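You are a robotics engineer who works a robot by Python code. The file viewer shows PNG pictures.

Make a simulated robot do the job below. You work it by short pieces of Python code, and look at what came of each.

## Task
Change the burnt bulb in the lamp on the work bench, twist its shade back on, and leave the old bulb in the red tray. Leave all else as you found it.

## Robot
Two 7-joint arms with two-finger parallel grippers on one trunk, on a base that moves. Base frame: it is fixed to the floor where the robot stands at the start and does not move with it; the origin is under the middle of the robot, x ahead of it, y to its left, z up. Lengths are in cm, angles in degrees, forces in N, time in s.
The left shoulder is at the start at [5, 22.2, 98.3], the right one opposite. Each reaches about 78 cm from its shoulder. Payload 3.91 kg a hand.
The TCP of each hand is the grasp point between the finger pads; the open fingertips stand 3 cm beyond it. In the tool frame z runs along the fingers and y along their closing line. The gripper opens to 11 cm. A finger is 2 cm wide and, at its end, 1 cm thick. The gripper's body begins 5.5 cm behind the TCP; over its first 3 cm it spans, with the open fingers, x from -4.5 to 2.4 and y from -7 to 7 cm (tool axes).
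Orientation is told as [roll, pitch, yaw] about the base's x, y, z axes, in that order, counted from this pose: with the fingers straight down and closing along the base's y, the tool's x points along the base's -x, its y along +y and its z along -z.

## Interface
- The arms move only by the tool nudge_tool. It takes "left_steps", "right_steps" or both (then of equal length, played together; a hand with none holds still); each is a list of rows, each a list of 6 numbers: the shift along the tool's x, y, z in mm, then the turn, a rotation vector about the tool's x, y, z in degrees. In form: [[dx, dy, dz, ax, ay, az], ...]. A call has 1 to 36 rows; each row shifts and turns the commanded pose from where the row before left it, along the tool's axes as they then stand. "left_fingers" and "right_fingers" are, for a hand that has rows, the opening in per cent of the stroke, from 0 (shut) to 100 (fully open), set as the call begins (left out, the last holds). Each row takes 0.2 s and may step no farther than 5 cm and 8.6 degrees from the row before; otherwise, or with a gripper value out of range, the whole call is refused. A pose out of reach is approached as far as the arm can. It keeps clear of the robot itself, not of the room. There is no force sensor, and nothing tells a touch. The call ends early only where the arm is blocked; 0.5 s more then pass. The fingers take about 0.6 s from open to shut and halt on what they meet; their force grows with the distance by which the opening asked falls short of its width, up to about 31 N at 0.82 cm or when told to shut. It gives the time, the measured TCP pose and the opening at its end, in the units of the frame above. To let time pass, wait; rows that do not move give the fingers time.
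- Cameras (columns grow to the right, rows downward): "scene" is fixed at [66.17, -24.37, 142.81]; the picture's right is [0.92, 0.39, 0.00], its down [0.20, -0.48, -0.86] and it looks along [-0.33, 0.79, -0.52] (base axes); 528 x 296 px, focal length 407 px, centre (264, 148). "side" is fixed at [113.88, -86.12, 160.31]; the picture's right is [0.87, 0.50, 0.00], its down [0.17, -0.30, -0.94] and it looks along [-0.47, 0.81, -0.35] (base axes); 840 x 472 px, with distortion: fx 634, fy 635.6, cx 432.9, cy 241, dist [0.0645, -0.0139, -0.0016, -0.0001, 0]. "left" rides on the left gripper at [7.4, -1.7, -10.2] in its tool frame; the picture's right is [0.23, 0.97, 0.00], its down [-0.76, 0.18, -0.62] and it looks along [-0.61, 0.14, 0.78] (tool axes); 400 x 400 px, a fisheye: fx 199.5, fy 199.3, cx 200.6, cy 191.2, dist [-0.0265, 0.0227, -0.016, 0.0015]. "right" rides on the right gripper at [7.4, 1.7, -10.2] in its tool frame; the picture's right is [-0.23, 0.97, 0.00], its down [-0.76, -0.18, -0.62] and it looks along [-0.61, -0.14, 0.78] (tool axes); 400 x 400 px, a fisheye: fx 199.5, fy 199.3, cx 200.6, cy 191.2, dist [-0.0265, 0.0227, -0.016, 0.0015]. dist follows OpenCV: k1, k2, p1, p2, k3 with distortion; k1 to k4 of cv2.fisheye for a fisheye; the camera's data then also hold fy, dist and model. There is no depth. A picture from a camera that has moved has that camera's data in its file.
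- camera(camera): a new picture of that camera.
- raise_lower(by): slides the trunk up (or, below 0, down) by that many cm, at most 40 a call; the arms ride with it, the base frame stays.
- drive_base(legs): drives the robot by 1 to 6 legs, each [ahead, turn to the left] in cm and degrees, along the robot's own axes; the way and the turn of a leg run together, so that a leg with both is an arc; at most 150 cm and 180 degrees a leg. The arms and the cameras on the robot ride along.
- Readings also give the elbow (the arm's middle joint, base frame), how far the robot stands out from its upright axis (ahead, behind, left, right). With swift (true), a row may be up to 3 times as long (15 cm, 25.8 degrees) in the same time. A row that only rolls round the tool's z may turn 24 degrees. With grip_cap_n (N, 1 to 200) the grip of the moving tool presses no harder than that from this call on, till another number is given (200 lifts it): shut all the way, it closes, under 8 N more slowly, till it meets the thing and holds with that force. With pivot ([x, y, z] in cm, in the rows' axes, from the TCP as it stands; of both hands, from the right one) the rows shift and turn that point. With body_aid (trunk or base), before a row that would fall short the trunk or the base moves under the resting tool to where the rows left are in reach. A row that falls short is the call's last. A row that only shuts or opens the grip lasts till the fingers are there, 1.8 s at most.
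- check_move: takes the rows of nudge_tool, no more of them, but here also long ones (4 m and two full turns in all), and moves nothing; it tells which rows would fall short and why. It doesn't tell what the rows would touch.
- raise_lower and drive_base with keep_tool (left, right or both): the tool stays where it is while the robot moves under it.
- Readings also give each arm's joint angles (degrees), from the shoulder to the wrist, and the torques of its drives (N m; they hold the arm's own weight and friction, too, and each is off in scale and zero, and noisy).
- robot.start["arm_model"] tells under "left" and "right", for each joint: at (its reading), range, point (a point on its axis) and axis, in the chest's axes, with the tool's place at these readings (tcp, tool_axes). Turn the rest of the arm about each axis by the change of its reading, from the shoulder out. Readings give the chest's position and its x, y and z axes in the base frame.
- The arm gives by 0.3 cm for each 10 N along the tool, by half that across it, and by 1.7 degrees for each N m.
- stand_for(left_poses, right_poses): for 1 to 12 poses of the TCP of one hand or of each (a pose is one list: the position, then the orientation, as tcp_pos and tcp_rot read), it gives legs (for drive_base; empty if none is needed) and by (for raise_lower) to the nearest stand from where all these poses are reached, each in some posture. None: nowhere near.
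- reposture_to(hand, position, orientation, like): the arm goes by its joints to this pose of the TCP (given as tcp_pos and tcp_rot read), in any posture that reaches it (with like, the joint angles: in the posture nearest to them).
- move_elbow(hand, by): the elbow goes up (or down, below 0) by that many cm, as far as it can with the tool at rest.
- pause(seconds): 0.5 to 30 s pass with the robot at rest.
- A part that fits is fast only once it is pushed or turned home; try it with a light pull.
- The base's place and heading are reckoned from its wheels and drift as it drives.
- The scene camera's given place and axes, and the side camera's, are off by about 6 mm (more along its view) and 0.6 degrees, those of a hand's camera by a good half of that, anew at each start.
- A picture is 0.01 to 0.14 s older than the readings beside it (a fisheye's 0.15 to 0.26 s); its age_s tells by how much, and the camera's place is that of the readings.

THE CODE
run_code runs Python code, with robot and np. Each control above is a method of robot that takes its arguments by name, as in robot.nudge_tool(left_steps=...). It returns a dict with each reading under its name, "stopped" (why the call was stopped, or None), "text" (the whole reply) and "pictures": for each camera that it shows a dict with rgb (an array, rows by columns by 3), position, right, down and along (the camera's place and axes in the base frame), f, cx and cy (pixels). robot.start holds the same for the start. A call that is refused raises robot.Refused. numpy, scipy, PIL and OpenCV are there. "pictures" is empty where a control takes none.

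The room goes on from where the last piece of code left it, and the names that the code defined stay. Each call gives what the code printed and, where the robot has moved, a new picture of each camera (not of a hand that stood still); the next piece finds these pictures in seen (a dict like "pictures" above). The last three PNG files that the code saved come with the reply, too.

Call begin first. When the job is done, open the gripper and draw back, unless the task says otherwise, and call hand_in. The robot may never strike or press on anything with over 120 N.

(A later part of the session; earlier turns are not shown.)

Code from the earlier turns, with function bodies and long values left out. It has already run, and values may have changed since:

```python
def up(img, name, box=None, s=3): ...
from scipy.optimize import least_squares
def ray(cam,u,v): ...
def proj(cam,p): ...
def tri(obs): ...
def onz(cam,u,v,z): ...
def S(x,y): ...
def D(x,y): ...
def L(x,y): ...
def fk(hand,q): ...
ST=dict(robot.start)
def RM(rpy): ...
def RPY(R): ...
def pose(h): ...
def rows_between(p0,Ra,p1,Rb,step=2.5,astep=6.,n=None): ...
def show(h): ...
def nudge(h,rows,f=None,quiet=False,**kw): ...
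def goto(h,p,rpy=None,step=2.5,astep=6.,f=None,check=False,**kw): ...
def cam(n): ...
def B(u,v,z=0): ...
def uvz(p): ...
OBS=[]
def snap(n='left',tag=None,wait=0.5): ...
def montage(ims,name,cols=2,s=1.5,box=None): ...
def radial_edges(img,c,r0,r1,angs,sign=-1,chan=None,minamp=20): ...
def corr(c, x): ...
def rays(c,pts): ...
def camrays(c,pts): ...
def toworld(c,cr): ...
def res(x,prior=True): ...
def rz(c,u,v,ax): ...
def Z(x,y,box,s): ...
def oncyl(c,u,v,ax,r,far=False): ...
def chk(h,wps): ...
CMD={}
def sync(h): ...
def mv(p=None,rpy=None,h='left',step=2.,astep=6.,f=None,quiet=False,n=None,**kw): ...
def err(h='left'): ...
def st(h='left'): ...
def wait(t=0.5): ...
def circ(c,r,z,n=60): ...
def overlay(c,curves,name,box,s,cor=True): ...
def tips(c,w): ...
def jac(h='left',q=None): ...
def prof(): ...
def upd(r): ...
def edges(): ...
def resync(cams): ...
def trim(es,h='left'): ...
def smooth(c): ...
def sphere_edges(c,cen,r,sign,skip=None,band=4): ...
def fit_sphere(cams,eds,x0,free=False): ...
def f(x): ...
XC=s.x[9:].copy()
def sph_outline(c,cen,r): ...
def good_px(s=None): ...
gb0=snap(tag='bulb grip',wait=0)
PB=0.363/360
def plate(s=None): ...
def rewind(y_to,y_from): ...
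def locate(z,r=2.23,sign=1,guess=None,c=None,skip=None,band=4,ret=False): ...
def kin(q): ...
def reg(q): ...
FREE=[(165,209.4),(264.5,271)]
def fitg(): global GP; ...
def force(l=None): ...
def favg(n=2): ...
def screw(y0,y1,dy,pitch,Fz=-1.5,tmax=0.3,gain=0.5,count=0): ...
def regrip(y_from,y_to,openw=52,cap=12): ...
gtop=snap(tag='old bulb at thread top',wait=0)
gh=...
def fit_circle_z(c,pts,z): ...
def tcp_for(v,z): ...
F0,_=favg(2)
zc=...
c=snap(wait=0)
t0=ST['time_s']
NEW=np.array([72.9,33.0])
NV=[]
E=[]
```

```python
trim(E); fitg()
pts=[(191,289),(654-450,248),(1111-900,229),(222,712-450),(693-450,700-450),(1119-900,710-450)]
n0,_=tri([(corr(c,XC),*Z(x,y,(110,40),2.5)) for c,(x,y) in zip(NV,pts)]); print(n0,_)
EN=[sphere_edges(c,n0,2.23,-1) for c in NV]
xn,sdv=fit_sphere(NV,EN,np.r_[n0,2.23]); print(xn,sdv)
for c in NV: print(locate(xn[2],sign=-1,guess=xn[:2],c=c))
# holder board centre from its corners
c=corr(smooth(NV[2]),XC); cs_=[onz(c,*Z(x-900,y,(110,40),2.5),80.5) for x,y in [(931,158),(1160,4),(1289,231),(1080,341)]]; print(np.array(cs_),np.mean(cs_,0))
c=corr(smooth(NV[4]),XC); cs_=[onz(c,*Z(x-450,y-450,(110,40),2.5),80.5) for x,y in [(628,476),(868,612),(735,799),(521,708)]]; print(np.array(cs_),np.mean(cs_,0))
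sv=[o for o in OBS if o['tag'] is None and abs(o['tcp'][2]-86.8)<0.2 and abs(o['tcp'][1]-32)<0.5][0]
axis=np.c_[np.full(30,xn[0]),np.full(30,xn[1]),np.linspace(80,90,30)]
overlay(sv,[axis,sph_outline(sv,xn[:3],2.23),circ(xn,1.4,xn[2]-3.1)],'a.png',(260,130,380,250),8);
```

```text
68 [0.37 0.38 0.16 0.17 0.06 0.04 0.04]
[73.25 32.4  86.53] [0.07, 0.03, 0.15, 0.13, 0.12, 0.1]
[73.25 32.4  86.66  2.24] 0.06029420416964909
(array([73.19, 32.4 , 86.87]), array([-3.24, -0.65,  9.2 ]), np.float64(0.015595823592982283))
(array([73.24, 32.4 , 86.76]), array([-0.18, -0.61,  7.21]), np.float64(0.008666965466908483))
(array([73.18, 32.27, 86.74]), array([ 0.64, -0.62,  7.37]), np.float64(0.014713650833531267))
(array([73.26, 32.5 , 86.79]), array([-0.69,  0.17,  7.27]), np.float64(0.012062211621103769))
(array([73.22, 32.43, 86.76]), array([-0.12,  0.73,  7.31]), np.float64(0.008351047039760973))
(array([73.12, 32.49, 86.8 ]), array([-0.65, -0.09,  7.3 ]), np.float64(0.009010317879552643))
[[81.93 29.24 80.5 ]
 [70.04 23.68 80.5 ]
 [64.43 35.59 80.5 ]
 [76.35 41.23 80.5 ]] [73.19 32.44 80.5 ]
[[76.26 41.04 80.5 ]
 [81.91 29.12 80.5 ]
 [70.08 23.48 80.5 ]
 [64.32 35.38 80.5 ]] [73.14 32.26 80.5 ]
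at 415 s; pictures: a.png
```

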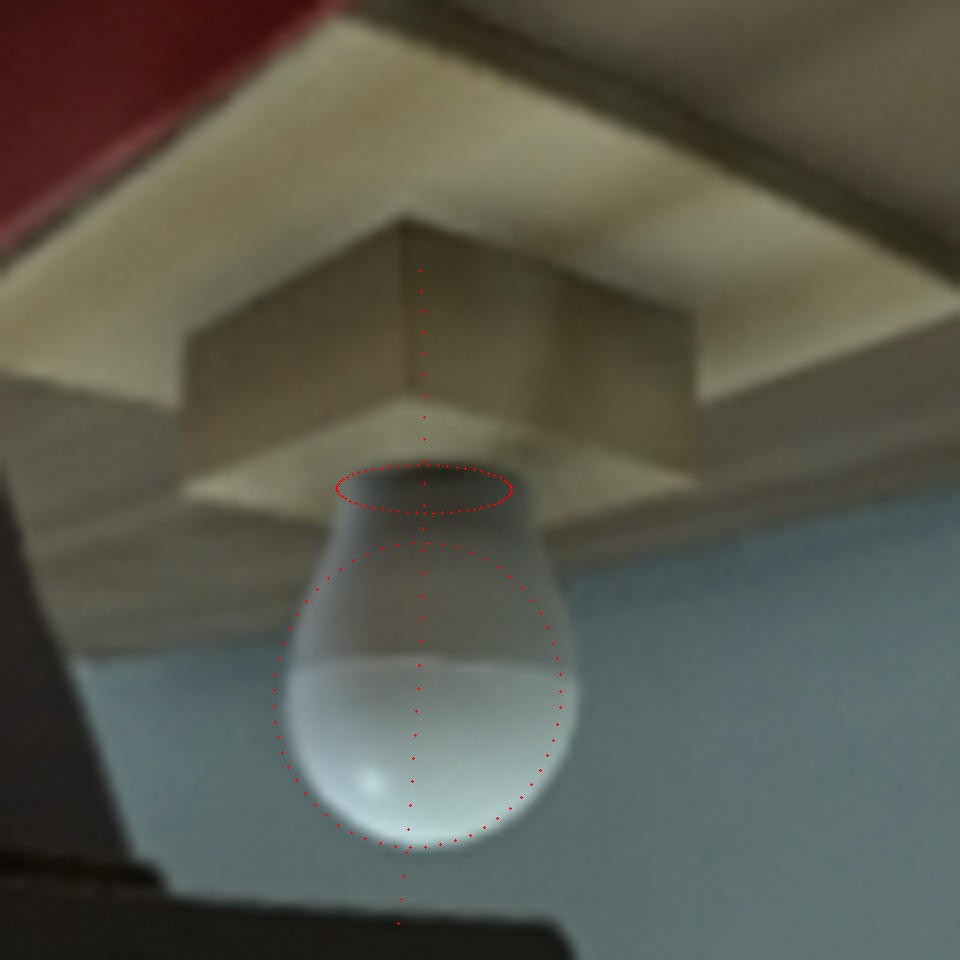

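```python
NEW=np.array([73.23,32.41]); t0=ST['time_s']
mv([*NEW,92],-60,f=55); mv([*NEW,87.95],step=1); wait(); st()
r_=locate(86.6,sign=-1,guess=NEW); print(r_); FREE.append((t0,ST['time_s'])); fitg()
up(OBS[-1]['rgb'],'a.png',(130,100,270,230),6)
```

```text
t 415.9 p [73.3, 32.36, 91.86] [0.2, -0.1, -60.0] e [ 0.07 -0.05 -0.14] [ 0.  -0.2  0. ] w 6.09 q7 -22.5 tq [14.07, 1.95, 3.7, 1.71, -0.14, 0.17, -0.03] 
t 417.3 p [73.23, 32.6, 87.97] [0.1, -0.1, -60.0] e [0.   0.19 0.02] [-0.  -0.1  0. ] w 6.09 q7 -23.3 tq [13.88, 2.2, 3.72, 1.61, -0.14, 0.18, -0.04] 
t 417.8 p [73.23, 32.6, 87.99] [0.1, -0.1, -60.0] e [0.   0.19 0.04] [-0.  -0.1  0. ] w 6.09 q7 -23.3 tq [14.63, 2.81, 3.77, 1.9, -0.05, 0.12, -0.02] 
(array([73.32, 32.39, 86.6 ]), array([-0.24, -0.04,  1.41]), np.float64(0.025327317047775466))
72 [0.36 0.38 0.16 0.17 0.06 0.04 0.04]
at 418 s; pictures: scene, left, side, a.png
```

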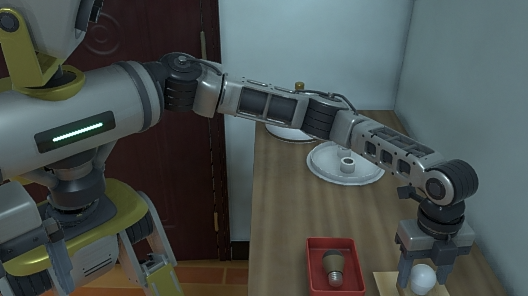

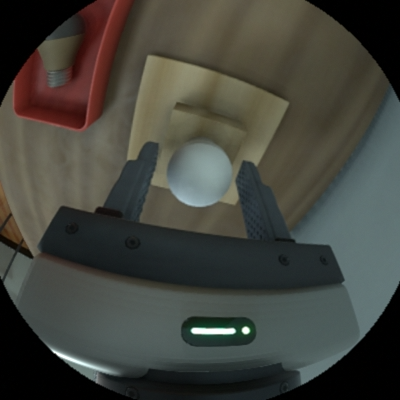

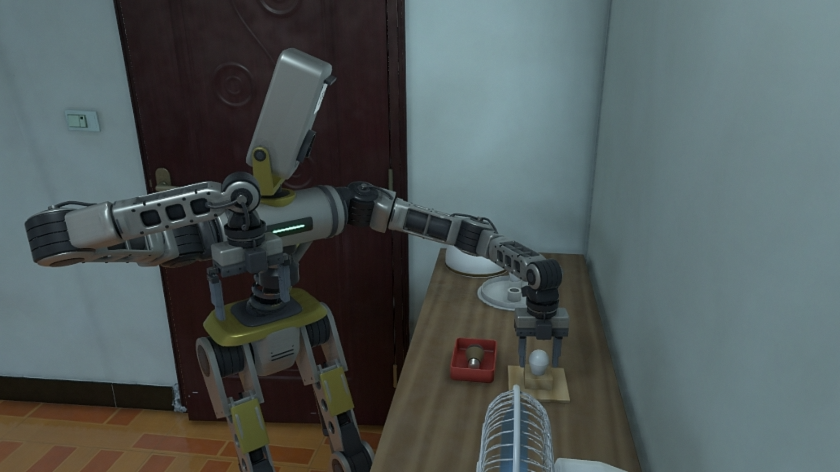

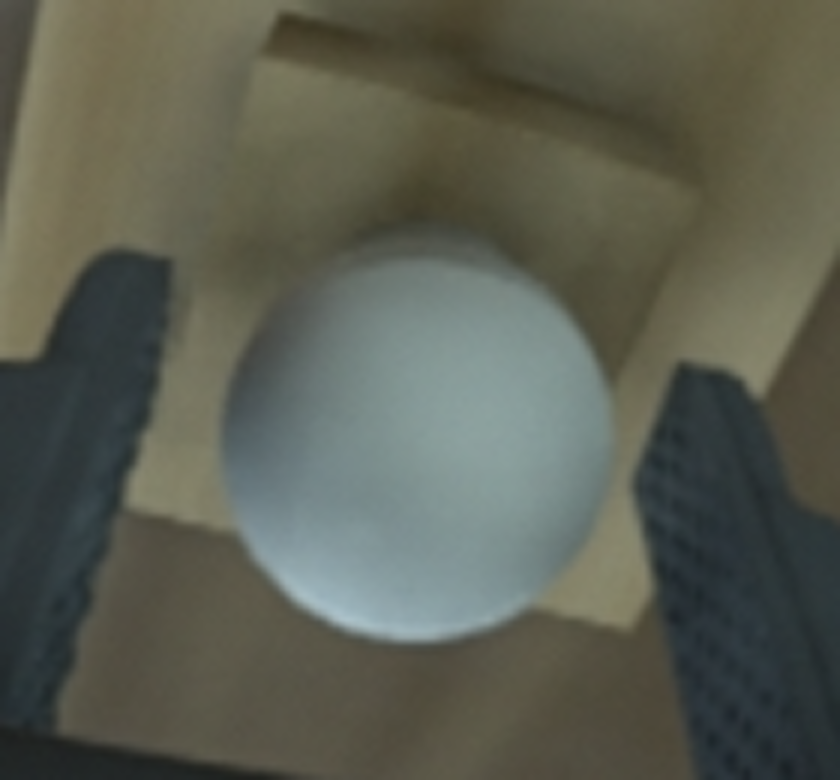

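```python
LC=[o for o in OBS if o['name']=='left']
AX=np.mean([o['R'].T@np.array([o['right'],o['down'],o['along']]).T for o in LC],0); uu,ss,vv=np.linalg.svd(AX); AX=uu@vv
CP=np.mean([o['R'].T@(o['position']-o['tcp']) for o in LC],0); print(CP,AX.T)
def toolcam(c):
    c=dict(c); c['position']=CP.copy(); c['right'],c['down'],c['along']=AX.T; c['tcp']=np.zeros(3); c['R']=np.eye(3); return c
def inhand(c,sign,g=(0,0,1.35),skip=lambda a:(170<a<200) or a<5 or a>340 or 235<a<305):
    t=corr(toolcam(c),XC); g=np.array(g,float); uv=proj(t,g)[0]; rp=2.23/np.linalg.norm(g-t['position'])*200
    e=radial_edges(c['rgb'],uv,rp-5,rp+5,np.radians([a for a in range(0,360,4) if not skip(a)]),sign=sign,minamp=6)
    d=rays(t,e); s=least_squares(lambda x:np.linalg.norm(np.cross(d,t['position']-x),axis=1)-2.23,g,loss='cauchy',f_scale=0.03)
    s2=least_squares(lambda x:np.linalg.norm(np.cross(d,t['position']-np.r_[x,1.35]),axis=1)-2.23,g[:2],loss='cauchy',f_scale=0.03)
    return s.x,s2.x,round(float(np.median(abs(s.fun))),3)
print('old',inhand(gtop,1),inhand(gh,1),inhand(gb0,1)); print('new',inhand(OBS[-1],-1))
```

```text
[  7.41  -1.71 -10.12] [[ 0.23  0.97  0.  ]
 [-0.76  0.18 -0.62]
 [-0.61  0.14  0.78]]
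old (array([0.05, 0.02, 1.26]), array([-0.03,  0.04]), 0.01) (array([0.01, 0.03, 1.41]), array([0.05, 0.03]), 0.026) (array([0.14, 0.03, 1.26]), array([0.06, 0.05]), 0.012)
new (array([0.06, 0.05, 1.17]), array([-0.11,  0.07]), 0.01)
at 418 s; pictures: none, as the robot has not moved
```

```python
mv(f=0,n=1,grip_cap_n=12); print(favg())
p=CMD['left'][0].copy()
for dz in (0.3,0.8,1.6):
    mv(p+[0,0,dz],quiet=True); F,T=favg(1); print(ST['left_tcp_pos'],F)
    if F[2]>3: break
else:
    mv(p+[0,0,8],step=1); c=snap(tag='new lifted'); st(); print(inhand(c,-1))
    montage([gh,c],'a.png',2,5,(140,100,260,220))
up(cam('scene')['rgb'],'b.png',(360,180,490,296),7)
```

```text
t 419.5 p [73.24, 32.62, 88.02] [0.2, -0.1, -60.0] e [0.01 0.21 0.07] [ 0.  -0.2  0. ] w 4.41 q7 -23.3 tq [14.34, 2.55, 3.78, 1.93, -0.03, 0.13, -0.01] 
(array([ 0.23, -0.29,  0.32]), np.float64(-0.01454741004768883))
[73.17, 32.36, 88.22] [ 0.22 -0.18  0.42]
[73.24, 32.33, 88.78] [ 0.16 -0.5  -0.02]
[73.15, 32.29, 89.49] [ 0.39 -0.34  0.49]
t 425.5 p [73.31, 32.49, 95.8] [0.2, -0.1, -60.0] e [ 0.08  0.08 -0.15] [ 0.  -0.2  0. ] w 4.41 q7 -22.6 tq [14.94, 1.63, 3.83, 2.03, 0.03, 0.07, 0.03] 
t 426.0 p [73.31, 32.48, 95.8] [0.2, -0.1, -60.0] e [ 0.08  0.07 -0.15] [ 0.  -0.2  0. ] w 4.41 q7 -22.6 tq [14.65, 1.45, 3.7, 1.81, -0.05, 0.14, -0.03] 
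(array([-0.03,  0.04,  1.26]), array([-0.11,  0.07]), 0.01)
at 426 s; pictures: scene, left, side, a.png, b.png
```

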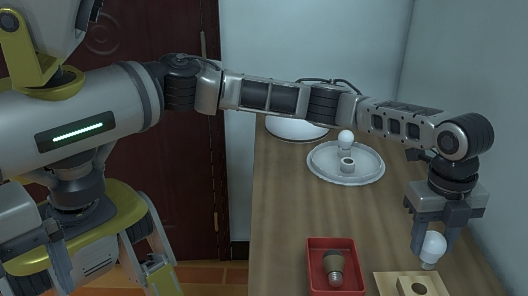

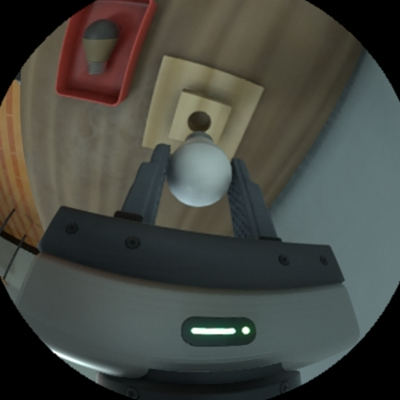

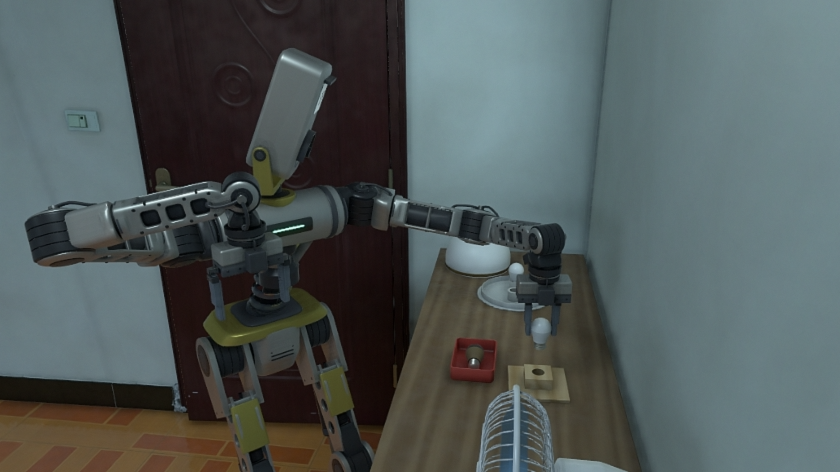

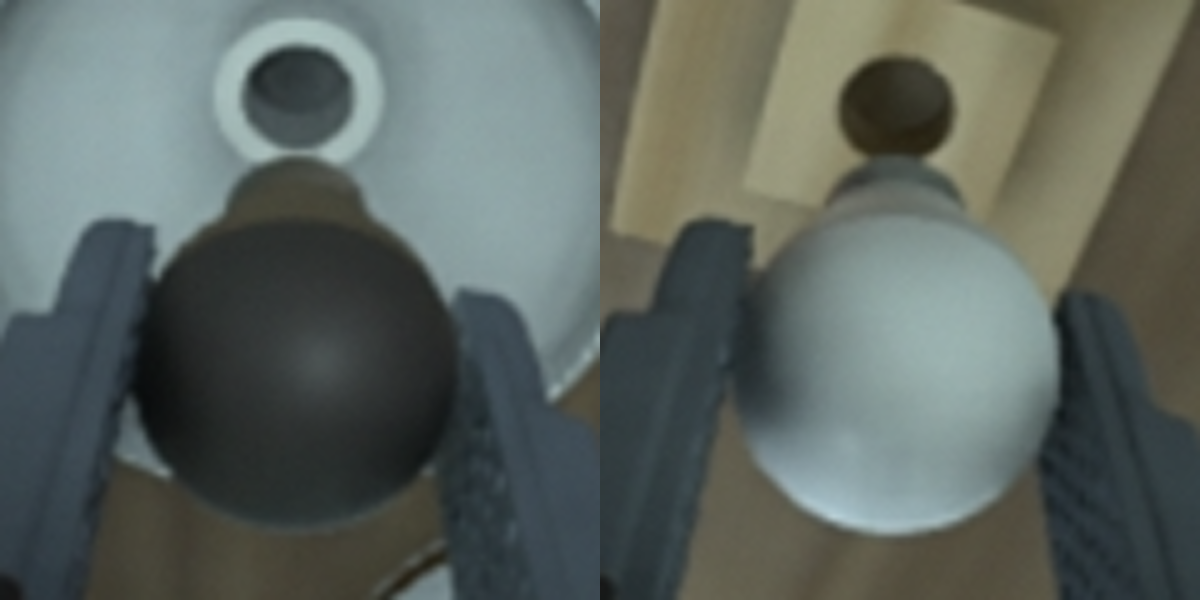

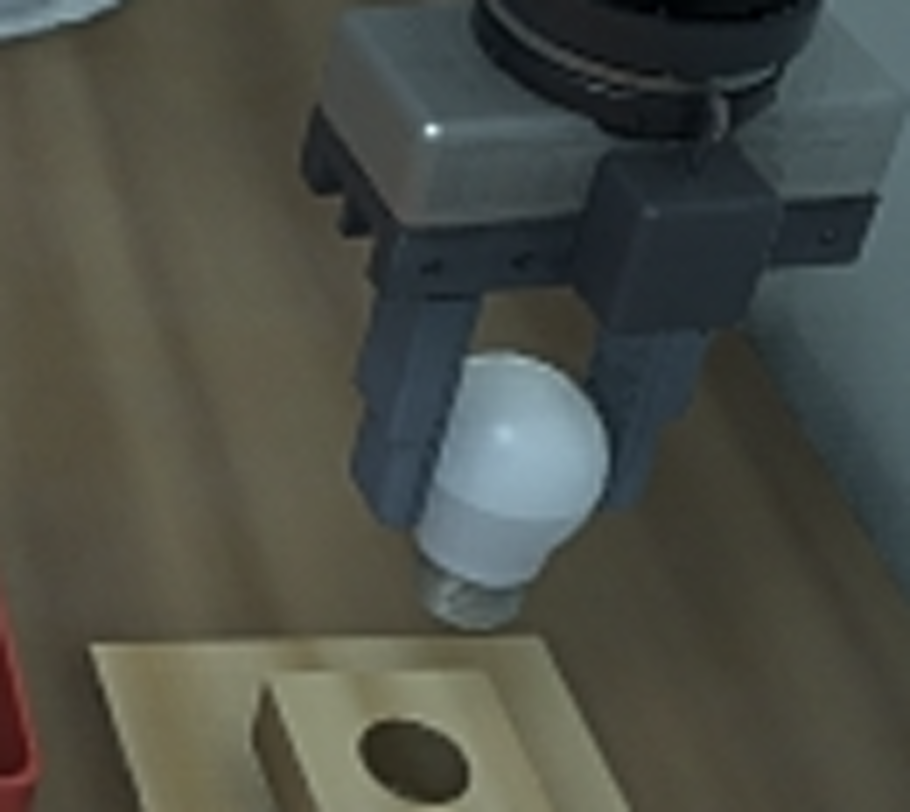

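```python
SOCK=np.array([51.43,69.84]); t0=ST['time_s']
mv([63,50,99],20,quiet=True)
E=[];H=[]
def hole(c):
    uv=proj(corr(smooth(c),XC),np.r_[SOCK,83.1])[0]; rp=1.36/np.linalg.norm(np.r_[SOCK,83.1]-c['position'])*205
    e=radial_edges(c['rgb'],uv,rp-3,rp+3,np.radians([a for a in range(0,360,10) if not 40<a<140]),sign=1); 
    h=fit_circle_z(c,e,83.1); return h
for z,y in [(96.4,100),(95.5,40),(95.5,130),(95,165)]:
    mv([*SOCK,z],y,quiet=True,astep=8); c=snap(tag='new over socket'); st(); E.append(np.r_[err()]); H.append(hole(c)); print(H[-1])
    if y==100: cfirst=c
FREE.append((t0,ST['time_s'])); fitg()
print(np.mean(E,0),np.mean(H,0))
montage([gh,cfirst],'a.png',2,5,(140,90,260,220))
```

```text
t 432.6 p [51.38, 69.88, 96.29] [-0.1, 0.0, 100.0] e [-0.05  0.04 -0.11] [ 0.  -0.1  0. ] w 4.41 q7 94.7 tq [0.14, 5.58, 4.19, -2.02, -0.03, 0.15, -0.04] 
[51.37 69.9   1.36]
t 435.0 p [51.47, 69.77, 95.44] [0.1, 0.2, 40.1] e [ 0.04 -0.07 -0.06] [-0.1  0.2  0.1] w 4.41 q7 35.6 tq [-0.1, 4.92, 4.28, -1.7, -0.02, 0.12, 0.04] 
[51.47 69.83  1.36]
t 438.2 p [51.44, 69.79, 95.45] [0.1, 0.2, 130.0] e [ 0.01 -0.05 -0.05] [-0.2 -0.1 -0. ] w 4.41 q7 124.2 tq [0.47, 6.34, 4.15, -2.12, -0.06, 0.15, -0.09] 
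[51.35 69.84  1.36]
t 440.0 p [51.49, 69.94, 94.9] [0.1, 0.0, 164.8] e [ 0.06  0.1  -0.1 ] [-0.1  0.  -0.2] w 4.41 q7 158.6 tq [0.09, 6.92, 4.01, -2.24, -0.05, 0.15, -0.08] 
[51.36 69.85  1.36]
82 [0.38 0.38 0.16 0.17 0.06 0.04 0.04]
[ 0.02  0.   -0.08 -0.09  0.02 -0.03] [51.39 69.86  1.36]
at 440 s; pictures: scene, left, side, a.png
```

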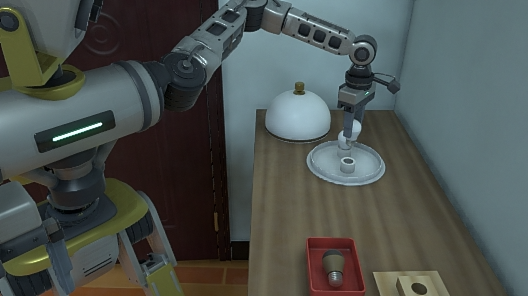

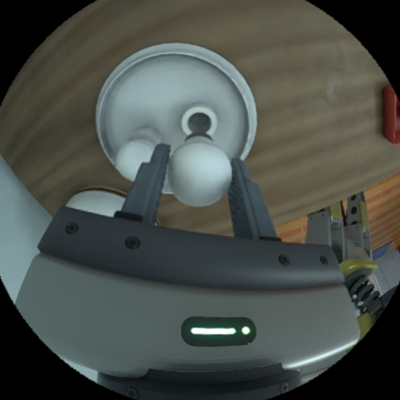

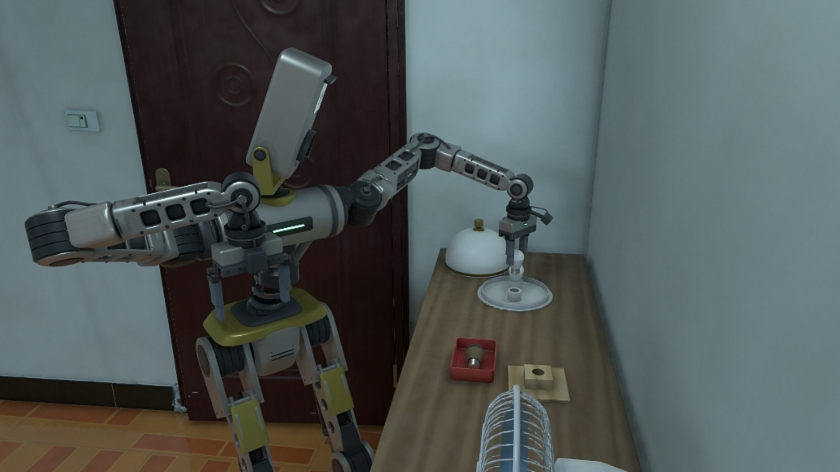

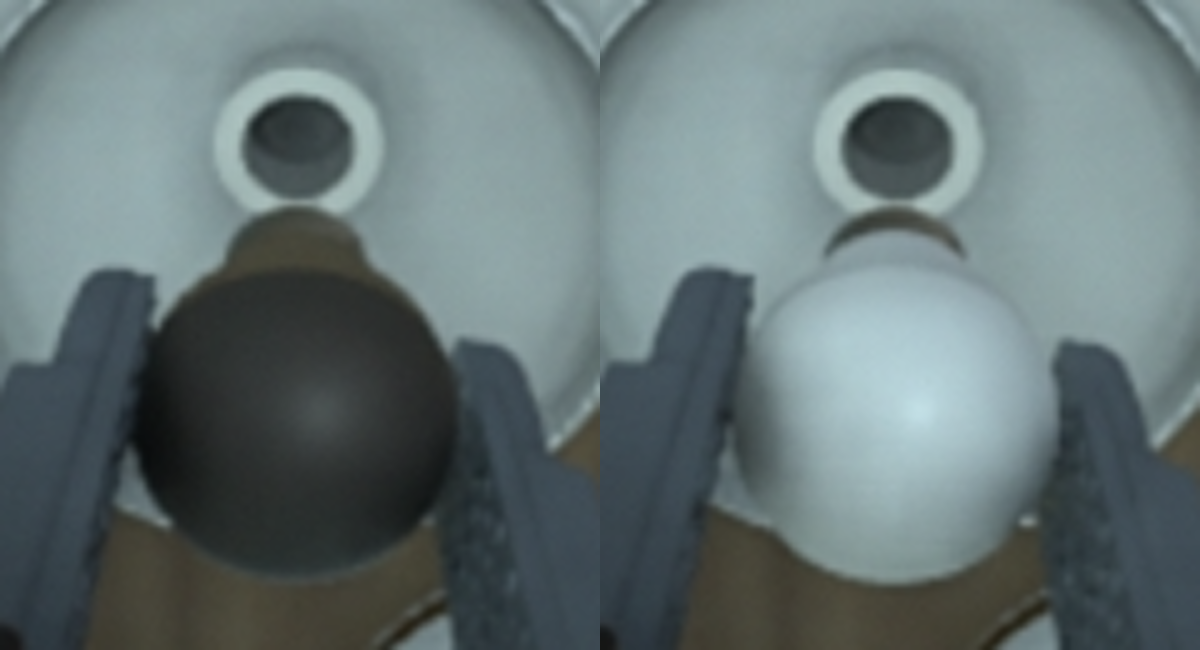

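```python
trim(E); SOCK=np.array([51.41,69.85])
mv([*SOCK,90.3],step=1); F0,_=favg(2); print(F0); st()
for z in [89.9,89.6,89.3,89.0,88.75,88.55,88.4,88.3,88.2,88.1]:
    mv([*SOCK,z],quiet=True); F,T=favg(1); print(z,ST['left_tcp_pos'],(F-F0).round(1))
    if F[2]-F0[2]<-1.5: break
c=snap(wait=0); montage([gtop,c],'a.png',2,5,(140,90,260,220)); print(plate())
```

```text
t 441.3 p [51.4, 69.81, 90.3] [0.1, 0.0, 164.9] e [-0.01 -0.04  0.  ] [-0.   0.  -0.1] w 4.41 q7 158.8 tq [0.21, 6.84, 3.91, -1.89, -0.15, 0.2, 0.04] 
[ 0.14  0.1  -0.12]
t 442.3 p [51.32, 69.88, 90.35] [0.1, 0.0, 164.9] e [-0.09  0.03  0.05] [-0.   0.  -0.1] w 4.41 q7 158.8 tq [0.6, 6.93, 3.83, -2.2, -0.06, 0.16, -0.02] 
89.9 [51.44, 69.79, 90.03] [ 0.2 -0.1 -0.5]
89.6 [51.45, 69.94, 89.6] [ 0.  0. -0.]
89.3 [51.44, 69.9, 89.37] [ 0.2  0.3 -0.5]
89.0 [51.42, 69.85, 89.06] [-0.1 -0.   0. ]
88.75 [51.39, 69.86, 88.96] [ 0.4  0.  -0.8]
88.55 [51.42, 69.78, 88.67] [ 0.5 -0.1 -0.8]
88.4 [51.42, 69.77, 88.44] [ 1.3  1.8 -1.2]
88.3 [51.42, 69.76, 88.44] [ 0.2 -0.  -2. ]
[185.4  305.6  384.61]
at 450 s; pictures: scene, left, side, a.png
```

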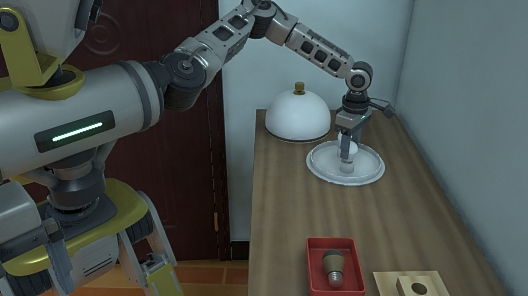

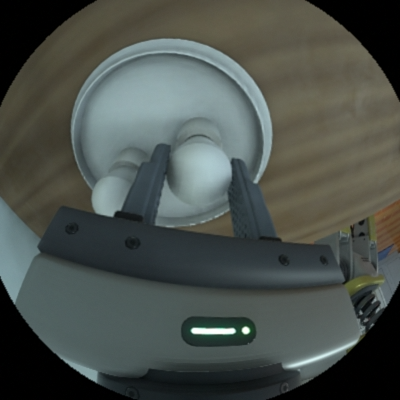

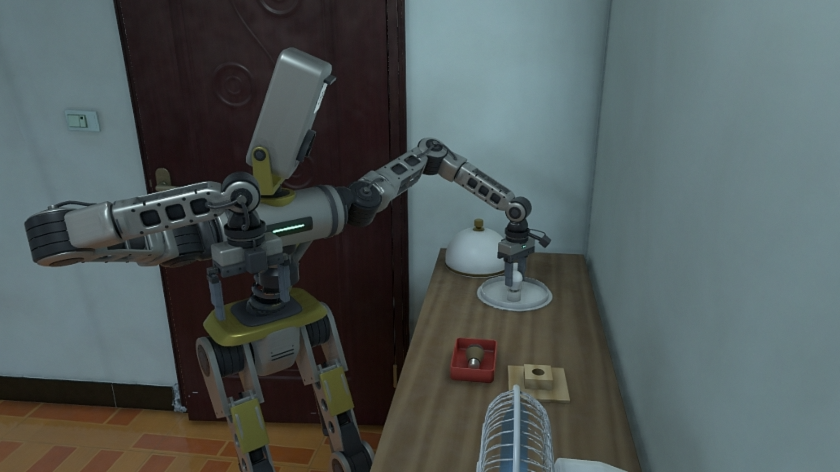

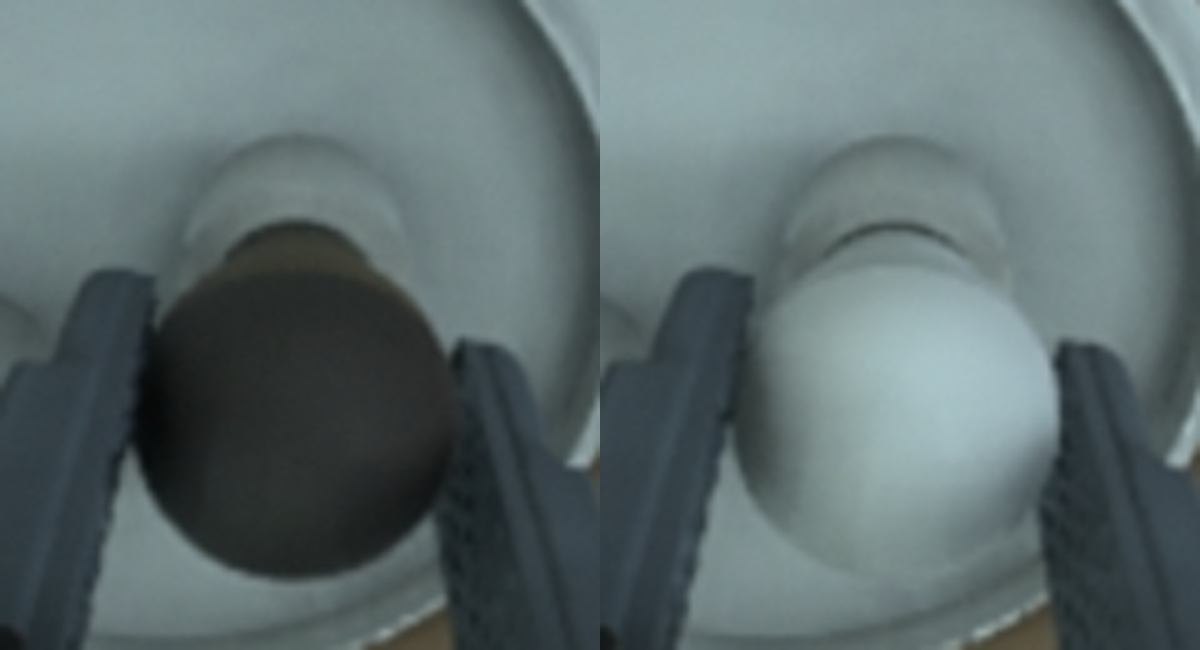

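```python
screw.corr=np.zeros(3)
y,TIN=screw(165,-135,-12,PB,Fz=-2.5,tmax=0.2,count=0); print(plate())
```

```text
-12 y 153 p [51.42, 69.75, 88.43] yaw 153.1 cmd [51.41 69.85 88.29] F [ 0.4 -0.1 -2.8] T -0.05 w 4.41 
-24 y 141 p [51.41, 69.73, 88.42] yaw 140.9 cmd [51.41 69.85 88.28] F [ 0.  -0.2 -2.9] T -0.04 w 4.41 
-36 y 129 p [51.4, 69.73, 88.41] yaw 129.1 cmd [51.41 69.85 88.27] F [ 1.6  3.2 -3.1] T -0.03 w 4.41 
-48 y 117 p [51.39, 69.72, 88.39] yaw 116.7 cmd [51.4  69.83 88.27] F [ 1.9  1.9 -2.8] T -0.06 w 4.41 
-60 y 105 p [51.21, 69.88, 88.39] yaw 104.9 cmd [51.38 69.81 88.27] F [ 0.4 -0.1 -2.6] T 0.04 w 4.41 
-72 y 93 p [51.21, 69.88, 88.38] yaw 93.1 cmd [51.38 69.81 88.25] F [ 2.3  1.1 -2.5] T -0.05 w 4.41 
-84 y 81 p [51.19, 69.88, 88.37] yaw 81.1 cmd [51.36 69.81 88.24] F [ 0.8 -0.4 -2.5] T -0.00 w 4.41 
-96 y 69 p [51.18, 69.89, 88.36] yaw 69.3 cmd [51.36 69.81 88.23] F [ 2.3  1.4 -3.1] T -0.07 w 4.41 
-108 y 57 p [51.17, 69.89, 88.34] yaw 57.1 cmd [51.34 69.8  88.23] F [ 2.5  0.8 -2.9] T -0.07 w 4.41 
-120 y 45 p [51.2, 69.72, 88.3] yaw 45.1 cmd [51.32 69.79 88.22] F [ 0.2 -0.2 -0.5] T -0.01 w 4.41 
-132 y 33 p [51.19, 69.73, 88.29] yaw 33.1 cmd [51.32 69.79 88.18] F [-0.2 -0.7 -1.8] T -0.00 w 4.41 
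-144 y 21 p [51.18, 69.74, 88.28] yaw 20.8 cmd [51.32 69.8  88.16] F [-0.1 -1.  -1.8] T 0.01 w 4.41 
-156 y 9 p [51.18, 69.75, 88.26] yaw 8.9 cmd [51.32 69.81 88.13] F [-0.2 -1.2 -1.9] T -0.02 w 4.41 
-168 y -3 p [51.18, 69.77, 88.25] yaw -3.2 cmd [51.32 69.82 88.11] F [-0.3 -1.1 -2. ] T -0.05 w 4.41 
-180 y -15 p [51.17, 69.81, 88.35] yaw -15.2 cmd [51.32 69.82 88.09] F [-0.5 -1.4 -1.7] T -0.06 w 4.41 
-192 y -27 p [51.17, 69.82, 88.34] yaw -26.7 cmd [51.33 69.83 88.07] F [-0.1 -3.4 -1.7] T -0.03 w 4.41 
-204 y -39 p [51.18, 69.83, 88.33] yaw -38.8 cmd [51.33 69.86 88.04] F [ 0.  -1.1 -3.4] T -0.05 w 4.41 
-216 y -51 p [51.19, 69.85, 88.31] yaw -51.1 cmd [51.33 69.87 88.05] F [ 0.  -1.2 -3.4] T -0.05 w 4.41 
-228 y -63 p [51.2, 69.85, 88.3] yaw -63.1 cmd [51.33 69.88 88.05] F [-0.3 -1.4 -3.3] T -0.03 w 4.41 
-240 y -75 p [51.3, 69.82, 88.34] yaw -74.8 cmd [51.33 69.89 88.05] F [-0.4 -3.1 -1.7] T -0.03 w 4.41 
-252 y -87 p [51.32, 69.83, 88.33] yaw -86.9 cmd [51.33 69.91 88.02] F [-0.7 -0.8 -1.5] T -0.05 w 4.41 
-264 y -99 p [51.33, 69.82, 88.31] yaw -99.3 cmd [51.34 69.92 88.  ] F [-2.5 -2.3 -1.4] T -0.03 w 4.41 
-276 y -111 p [51.35, 69.82, 88.3] yaw -111.3 cmd [51.36 69.94 87.97] F [-0.5 -0.5 -3.3] T -0.05 w 4.41 
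-288 y -123 p [51.4, 69.7, 88.19] yaw -122.8 cmd [51.36 69.94 87.97] F [-0.9 -0.6 -1.6] T -0.04 w 4.41 
-300 y -135 p [51.4, 69.68, 88.18] yaw -134.9 cmd [51.37 69.94 87.94] F [-2.8 -2.2 -2.8] T -0.05 w 4.41 
[185.25 305.62 384.62]
at 484 s; pictures: scene, left, side
```

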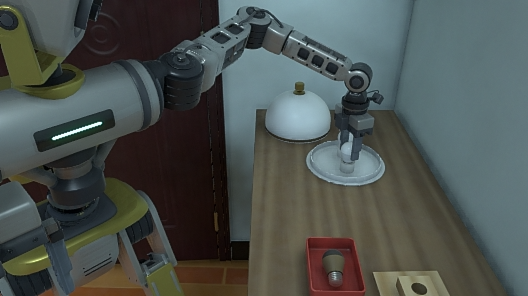

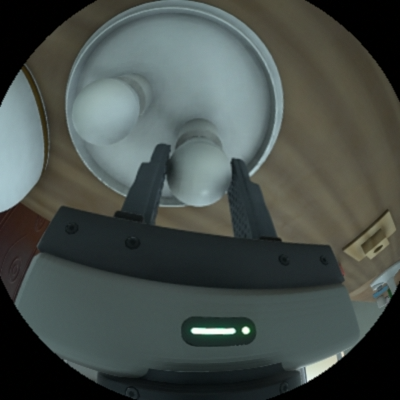

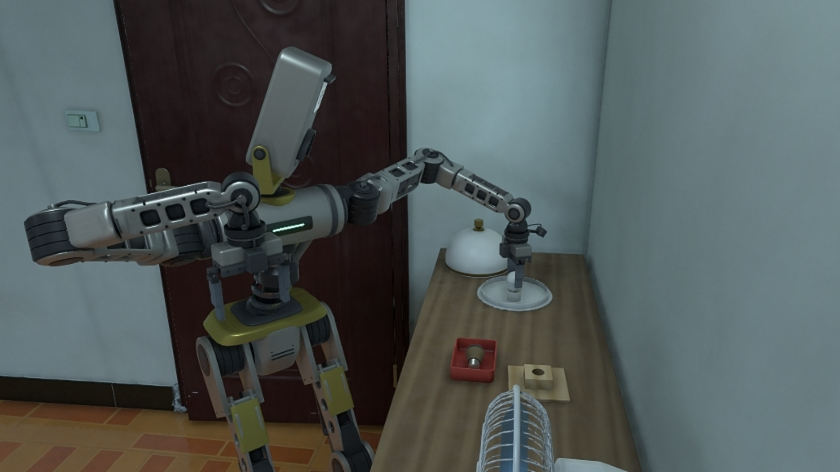

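```python
def regrip2(y_from,y_to,z,cap=12):
    mv(f=53,n=1,quiet=True); t0=ST['time_s']; wait(); c=snap(wait=0); a=locate(z,sign=-1,c=c); 
    mv([*SOCK,CMD['left'][0][2]+0.08],quiet=True)
    rewind(y_to,y_from); c=snap(); b=locate(z,sign=-1,c=c); print(a,b,inhand(c,-1)); FREE.append((t0+0.3,ST['time_s']))
    st()
    mv(f=0,n=1,grip_cap_n=cap,quiet=True); print(favg()); st(); screw.corr=np.zeros(3)
SOCK=np.array([51.31,69.82])
regrip2(-135,165,86.7)
y,TIN=screw(165,-135,-12,PB,Fz=-2.5,tmax=0.2,count=TIN); print(plate())
```

```text
(array([51.48, 70.12, 87.33]), array([ 0.41, -0.1 ,  0.71]), np.float64(0.02895535246530878)) (array([51.46, 69.83, 87.02]), array([ 0.04, -0.06,  1.02]), np.float64(0.03262638744770241)) (array([ 0.12, -0.05,  1.08]), array([-0.06,  0.11]), 0.041)
t 489.5 p [51.4, 69.78, 88.04] [-0.1, 0.1, 165.0] e [ 0.09 -0.04  0.02] [ 0.1 -0.1  0. ] w 5.89 q7 159.8 tq [0.17, 6.69, 3.72, -2.07, -0.05, 0.16, -0.1] 
(array([-1.17, -3.28, -0.11]), np.float64(0.04289676939972529))
t 491.6 p [51.39, 69.8, 88.05] [-0.2, 0.2, 165.0] e [ 0.08 -0.02  0.03] [ 0.1 -0.2  0. ] w 4.39 q7 159.9 tq [0.49, 6.06, 3.63, -0.76, 0.56, -0.09, 0.01] 
-312 y 153 p [51.38, 69.78, 88.04] yaw 153.1 cmd [51.31 69.82 88.01] F [ 0.4 -0.7 -0.9] T -0.04 w 4.39 
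-324 y 141 p [51.38, 69.78, 88.03] yaw 141.2 cmd [51.31 69.83 87.98] F [ 0.6 -0.2 -1. ] T 0.03 w 4.39 
-336 y 129 p [51.38, 69.79, 88.01] yaw 129.2 cmd [51.3  69.83 87.94] F [ 0.4 -0.1 -0.9] T 0.02 w 4.39 
-348 y 117 p [51.39, 69.79, 88.0] yaw 117.0 cmd [51.3  69.83 87.9 ] F [ 0.4  0.2 -0.7] T -0.01 w 4.39 
-360 y 105 p [51.37, 69.78, 87.99] yaw 105.3 cmd [51.3  69.83 87.87] F [-0.3 -0.5 -0.5] T 0.03 w 4.39 
-372 y 93 p [51.26, 69.69, 88.03] yaw 93.2 cmd [51.3  69.83 87.82] F [ 0.1 -0.4 -2.4] T -0.04 w 4.39 
-384 y 81 p [51.26, 69.69, 88.01] yaw 81.3 cmd [51.3  69.83 87.81] F [ 0.4 -0.3 -0.7] T 0.01 w 4.39 
-396 y 69 p [51.27, 69.69, 88.0] yaw 69.1 cmd [51.3  69.83 87.77] F [ 0.  -0.6 -2.4] T -0.04 w 4.39 
-408 y 57 p [51.27, 69.69, 87.99] yaw 56.9 cmd [51.3  69.84 87.76] F [-0.5 -0.7 -2.4] T -0.05 w 4.39 
-420 y 45 p [51.27, 69.69, 87.98] yaw 45.0 cmd [51.3  69.84 87.74] F [-0.5 -0.7 -2.3] T -0.07 w 4.39 
-432 y 33 p [51.36, 69.67, 88.0] yaw 33.2 cmd [51.3  69.85 87.73] F [-0.4 -0.7 -2.1] T -0.05 w 4.39 
-444 y 21 p [51.35, 69.66, 87.99] yaw 21.1 cmd [51.3  69.85 87.71] F [-2.2 -2.2 -1.5] T -0.03 w 4.39 
-456 y 9 p [51.36, 69.66, 87.98] yaw 8.9 cmd [51.32 69.87 87.68] F [-0.4 -0.6 -2.1] T -0.05 w 4.39 
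-468 y -3 p [51.36, 69.66, 87.97] yaw -3.0 cmd [51.32 69.87 87.66] F [-0.4 -0.8 -2. ] T -0.04 w 4.39 
-480 y -15 p [51.35, 69.65, 87.95] yaw -14.9 cmd [51.33 69.88 87.64] F [-0.7 -1.  -3.4] T -0.05 w 4.39 
-492 y -27 p [51.31, 69.79, 87.9] yaw -27.1 cmd [51.33 69.89 87.65] F [-0.6 -1.  -3.5] T -0.05 w 4.39 
-504 y -39 p [51.31, 69.78, 87.89] yaw -39.1 cmd [51.34 69.89 87.65] F [-0.4 -0.9 -2.1] T -0.04 w 4.39 
-516 y -51 p [51.31, 69.78, 87.88] yaw -50.9 cmd [51.34 69.9  87.63] F [-0.6 -0.8 -3.5] T -0.05 w 4.39 
-528 y -63 p [51.3, 69.78, 87.86] yaw -63.2 cmd [51.34 69.91 87.63] F [-0.4 -0.6 -3.6] T -0.05 w 4.39 
-540 y -75 p [51.3, 69.77, 87.85] yaw -74.9 cmd [51.35 69.91 87.64] F [-0.4 -0.3 -2.2] T -0.05 w 4.39 
-552 y -87 p [51.21, 69.67, 87.84] yaw -87.0 cmd [51.35 69.91 87.62] F [-0.5 -0.8 -1.9] T -0.06 w 4.39 
-564 y -99 p [51.2, 69.67, 87.83] yaw -99.1 cmd [51.35 69.92 87.6 ] F [-0.6 -0.9 -3.4] T -0.05 w 4.39 
-576 y -111 p [51.19, 69.67, 87.82] yaw -110.9 cmd [51.36 69.93 87.6 ] F [-0.6 -0.6 -1.9] T -0.04 w 4.39 
-588 y -123 p [51.19, 69.67, 87.8] yaw -123.1 cmd [51.36 69.93 87.58] F [-0.4 -0.7 -3.3] T -0.05 w 4.39 
-600 y -135 p [51.18, 69.68, 87.79] yaw -135.0 cmd [51.37 69.94 87.58] F [-0.   1.4 -3.8] T -0.05 w 4.39 
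[185.58 305.48 384.52]
at 526 s; pictures: scene, left, side
```

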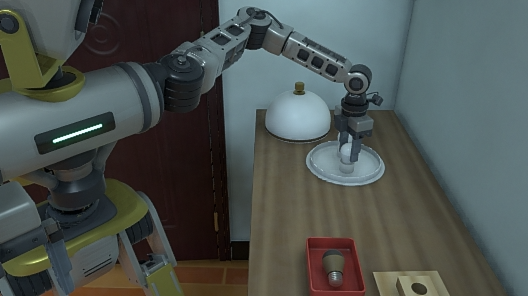

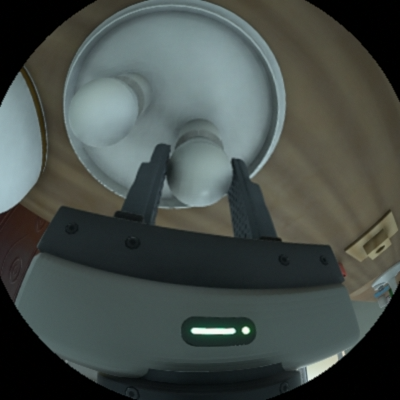

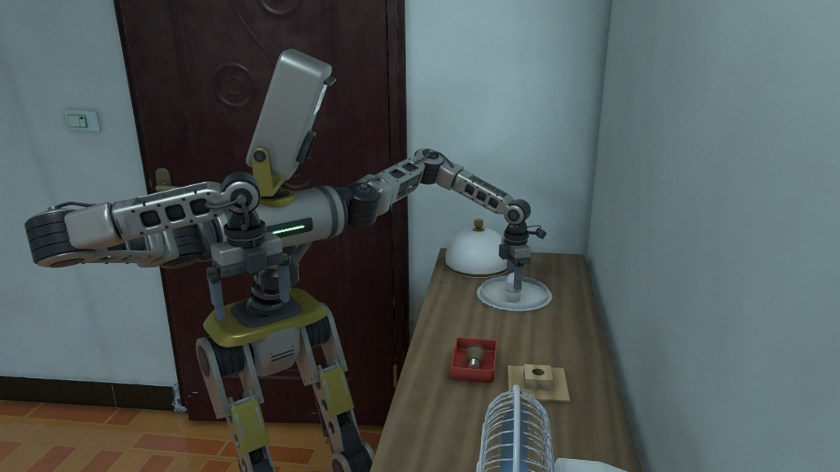

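```python
SOCK=np.array([51.29,69.76])
regrip2(-135,100,86.4,cap=14)
y,TIN=screw(100,28,-12,PB,Fz=-3,tmax=0.15,count=TIN); print(plate())
y,TIN=screw(y,-50,-4,PB,Fz=-4,tmax=0.3,count=TIN); print(plate())
```

```text
(array([51.38, 69.91, 86.9 ]), array([ 0.2 , -0.13,  0.77]), np.float64(0.02117250483709432)) (array([51.36, 69.6 , 86.62]), array([-0.03, -0.1 ,  1.07]), np.float64(0.10491206155359656)) (array([-0.51, -0.06,  1.61]), array([-0.28,  0.01]), 0.078)
t 531.0 p [51.27, 69.55, 87.69] [0.0, -0.2, 100.1] e [-0.02 -0.21  0.03] [0.2 0.  0.1] w 5.76 q7 95.7 tq [0.54, 6.31, 3.78, -1.75, -0.03, 0.15, -0.08] 
(array([ 0.31,  0.11, -0.53]), np.float64(-0.01202189973403121))
t 533.2 p [51.22, 69.65, 87.76] [0.0, -0.2, 100.1] e [-0.07 -0.11  0.1 ] [0.2 0.  0.1] w 4.4 q7 95.7 tq [0.5, 5.97, 3.84, -1.91, -0.05, 0.14, -0.03] 
-612 y 88 p [51.19, 69.64, 87.75] yaw 88.1 cmd [51.29 69.76 87.65] F [ 0.8  0.2 -0.6] T -0.00 w 4.4 
-624 y 76 p [51.13, 69.59, 87.75] yaw 76.2 cmd [51.28 69.76 87.6 ] F [ 0.4 -0.8 -1.9] T 0.01 w 4.4 
-636 y 64 p [51.11, 69.59, 87.74] yaw 64.3 cmd [51.28 69.76 87.57] F [ 0.2 -0.7 -2.1] T -0.06 w 4.4 
-648 y 52 p [51.09, 69.6, 87.73] yaw 52.1 cmd [51.28 69.77 87.55] F [-0.2 -2.7 -1.9] T -0.05 w 4.4 
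-660 y 40 p [51.2, 69.63, 87.68] yaw 39.8 cmd [51.28 69.79 87.52] F [ 1.7  0.6 -3.1] T -0.06 w 4.4 
-672 y 28 p [51.19, 69.65, 87.66] yaw 27.9 cmd [51.27 69.79 87.51] F [ 2.1 -1.4 -2.9] T -0.04 w 4.4 
[185.58 305.4  384.41]
-676 y 24 p [51.19, 69.66, 87.66] yaw 24.1 cmd [51.25 69.8  87.5 ] F [ 2.1  0.4 -3.1] T -0.05 w 4.4 
-680 y 20 p [51.18, 69.67, 87.66] yaw 19.8 cmd [51.24 69.79 87.48] F [ 0.2 -1.1 -3.5] T -0.03 w 4.4 
-684 y 16 p [51.18, 69.67, 87.65] yaw 16.1 cmd [51.24 69.8  87.47] F [ 0.1 -3.4 -2.9] T -0.04 w 4.4 
-688 y 12 p [51.17, 69.68, 87.65] yaw 11.9 cmd [51.23 69.83 87.45] F [ 0.2 -3.2 -3.1] T -0.05 w 4.4 
-692 y 8 p [51.17, 69.68, 87.64] yaw 8.2 cmd [51.23 69.85 87.43] F [ 0.3 -3.1 -3.3] T -0.04 w 4.4 
-696 y 4 p [51.04, 69.64, 87.61] yaw 3.9 cmd [51.23 69.87 87.42] F [ 0.2 -3.  -3.5] T -0.09 w 4.4 
-700 y 0 p [51.04, 69.65, 87.6] yaw 0.4 cmd [51.23 69.9  87.41] F [-0.  -3.5 -3.1] T -0.15 w 4.4 
-704 y -4 p [51.03, 69.66, 87.6] yaw -3.9 cmd [51.23 69.92 87.39] F [ 0.1 -1.5 -3.4] T -0.20 w 4.4 
-708 y -8 p [51.04, 69.67, 87.6] yaw -7.7 cmd [51.23 69.93 87.38] F [ 0.1 -1.4 -3.4] T -0.27 w 4.4 
-712 y -12 p [51.04, 69.68, 87.59] yaw -11.7 cmd [51.23 69.94 87.36] F [ 0.1 -1.8 -3.1] T -0.30 w 4.4 
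[185.62 305.45 384.44]
at 551 s; pictures: scene, left, side
```

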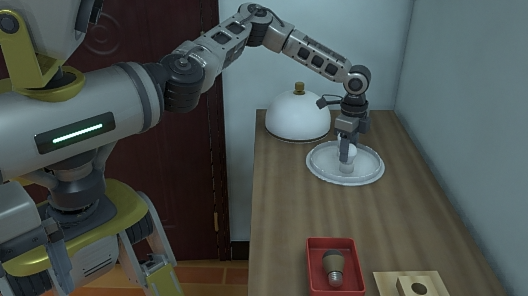

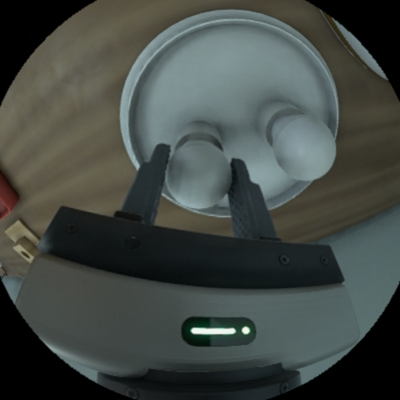

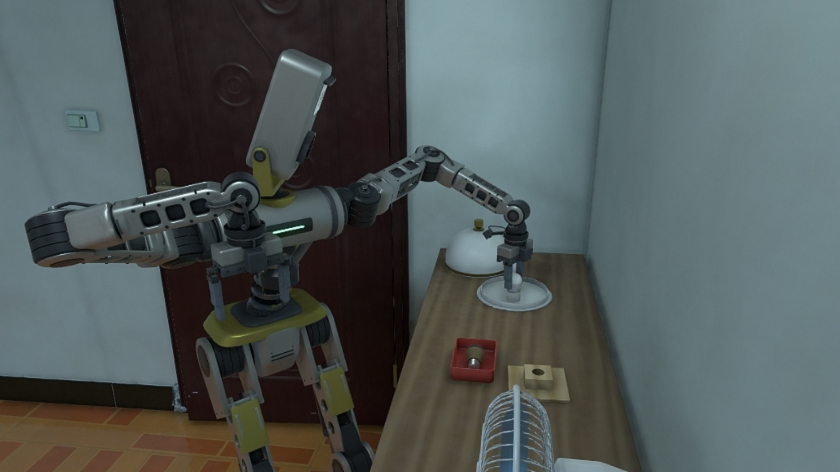

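```python
for i in range(7):
    y,TIN=screw(y,y-2,-2,PB,Fz=-4.5,tmax=0.5,count=TIN); F,T=favg(1); print('   T %.2f'%T,plate())
    if T<-0.45: break
```

```text
-714 y -14 p [51.04, 69.69, 87.59] yaw -13.5 cmd [51.23 69.96 87.35] F [ 0.3 -1.6 -3.1] T -0.34 w 4.4 
   T -0.33 [185.62 305.45 384.42]
-716 y -16 p [51.03, 69.69, 87.59] yaw -15.5 cmd [51.22 69.97 87.32] F [ 0.4 -1.6 -4.9] T -0.37 w 4.4 
   T -0.36 [185.62 305.45 384.42]
-718 y -18 p [51.05, 69.69, 87.59] yaw -17.6 cmd [51.22 69.98 87.33] F [ 0.4 -1.4 -3.7] T -0.37 w 4.4 
   T -0.37 [185.63 305.45 384.42]
-720 y -20 p [51.12, 69.75, 87.59] yaw -19.4 cmd [51.22 69.99 87.31] F [ 0.2 -1.6 -4.5] T -0.37 w 4.4 
   T -0.35 [185.62 305.44 384.43]
-722 y -22 p [51.11, 69.75, 87.59] yaw -21.5 cmd [51.22 70.   87.31] F [ 0.4 -1.6 -4.6] T -0.37 w 4.4 
   T -0.35 [185.62 305.44 384.43]
-724 y -24 p [51.13, 69.75, 87.56] yaw -23.6 cmd [51.21 70.02 87.31] F [ 0.3 -1.4 -4.4] T -0.40 w 4.39 
   T -0.39 [185.62 305.44 384.43]
-726 y -26 p [51.2, 69.74, 87.51] yaw -25.5 cmd [51.21 70.03 87.31] F [-0.   0.3 -3.2] T -0.30 w 4.36 
   T -0.29 [185.63 305.45 384.44]
at 561 s; pictures: scene, left, side
```

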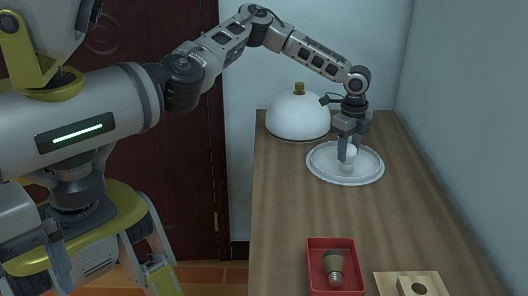

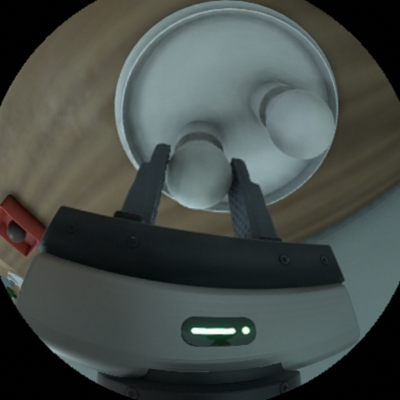

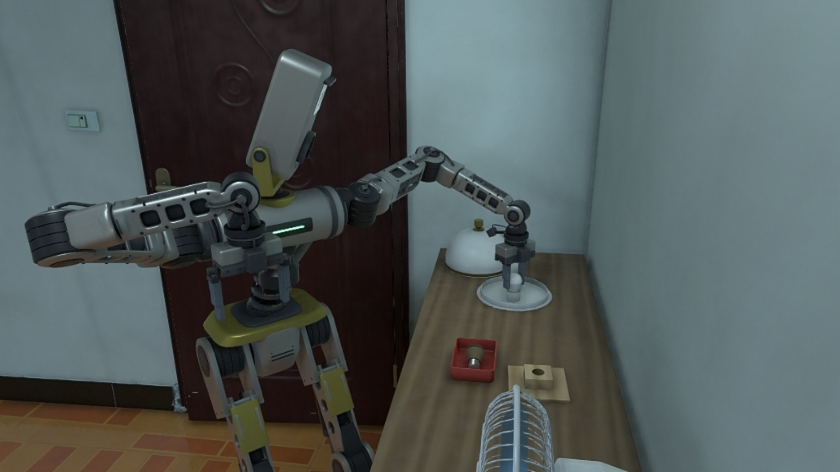

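```python
SOCK=np.array([51.15,69.7])
mv(f=53,n=1,quiet=True); wait(); mv([*SOCK,87.62],quiet=True); c=snap(); st(); print(inhand(c,-1),locate(86.3,sign=-1,c=c),force())
up(c['rgb'],'a.png',(130,100,270,230),6)
```

```text
t 563.4 p [51.03, 69.49, 87.6] [0.1, -0.1, -26.0] e [-0.12 -0.21 -0.02] [ 0.  -0.1  0. ] w 5.78 q7 -29.8 tq [0.25, 4.6, 3.9, -1.61, -0.05, 0.14, -0.04] 
(array([0.12, 0.18, 1.05]), array([-0.17,  0.25]), 0.02) (array([50.82, 69.81, 86.84]), array([0.33, 0.19, 0.76]), np.float64(0.029998861303230928)) (array([ 0.36,  0.1 , -0.62]), np.float64(-0.022019698119143432))
at 563 s; pictures: scene, left, side, a.png
```

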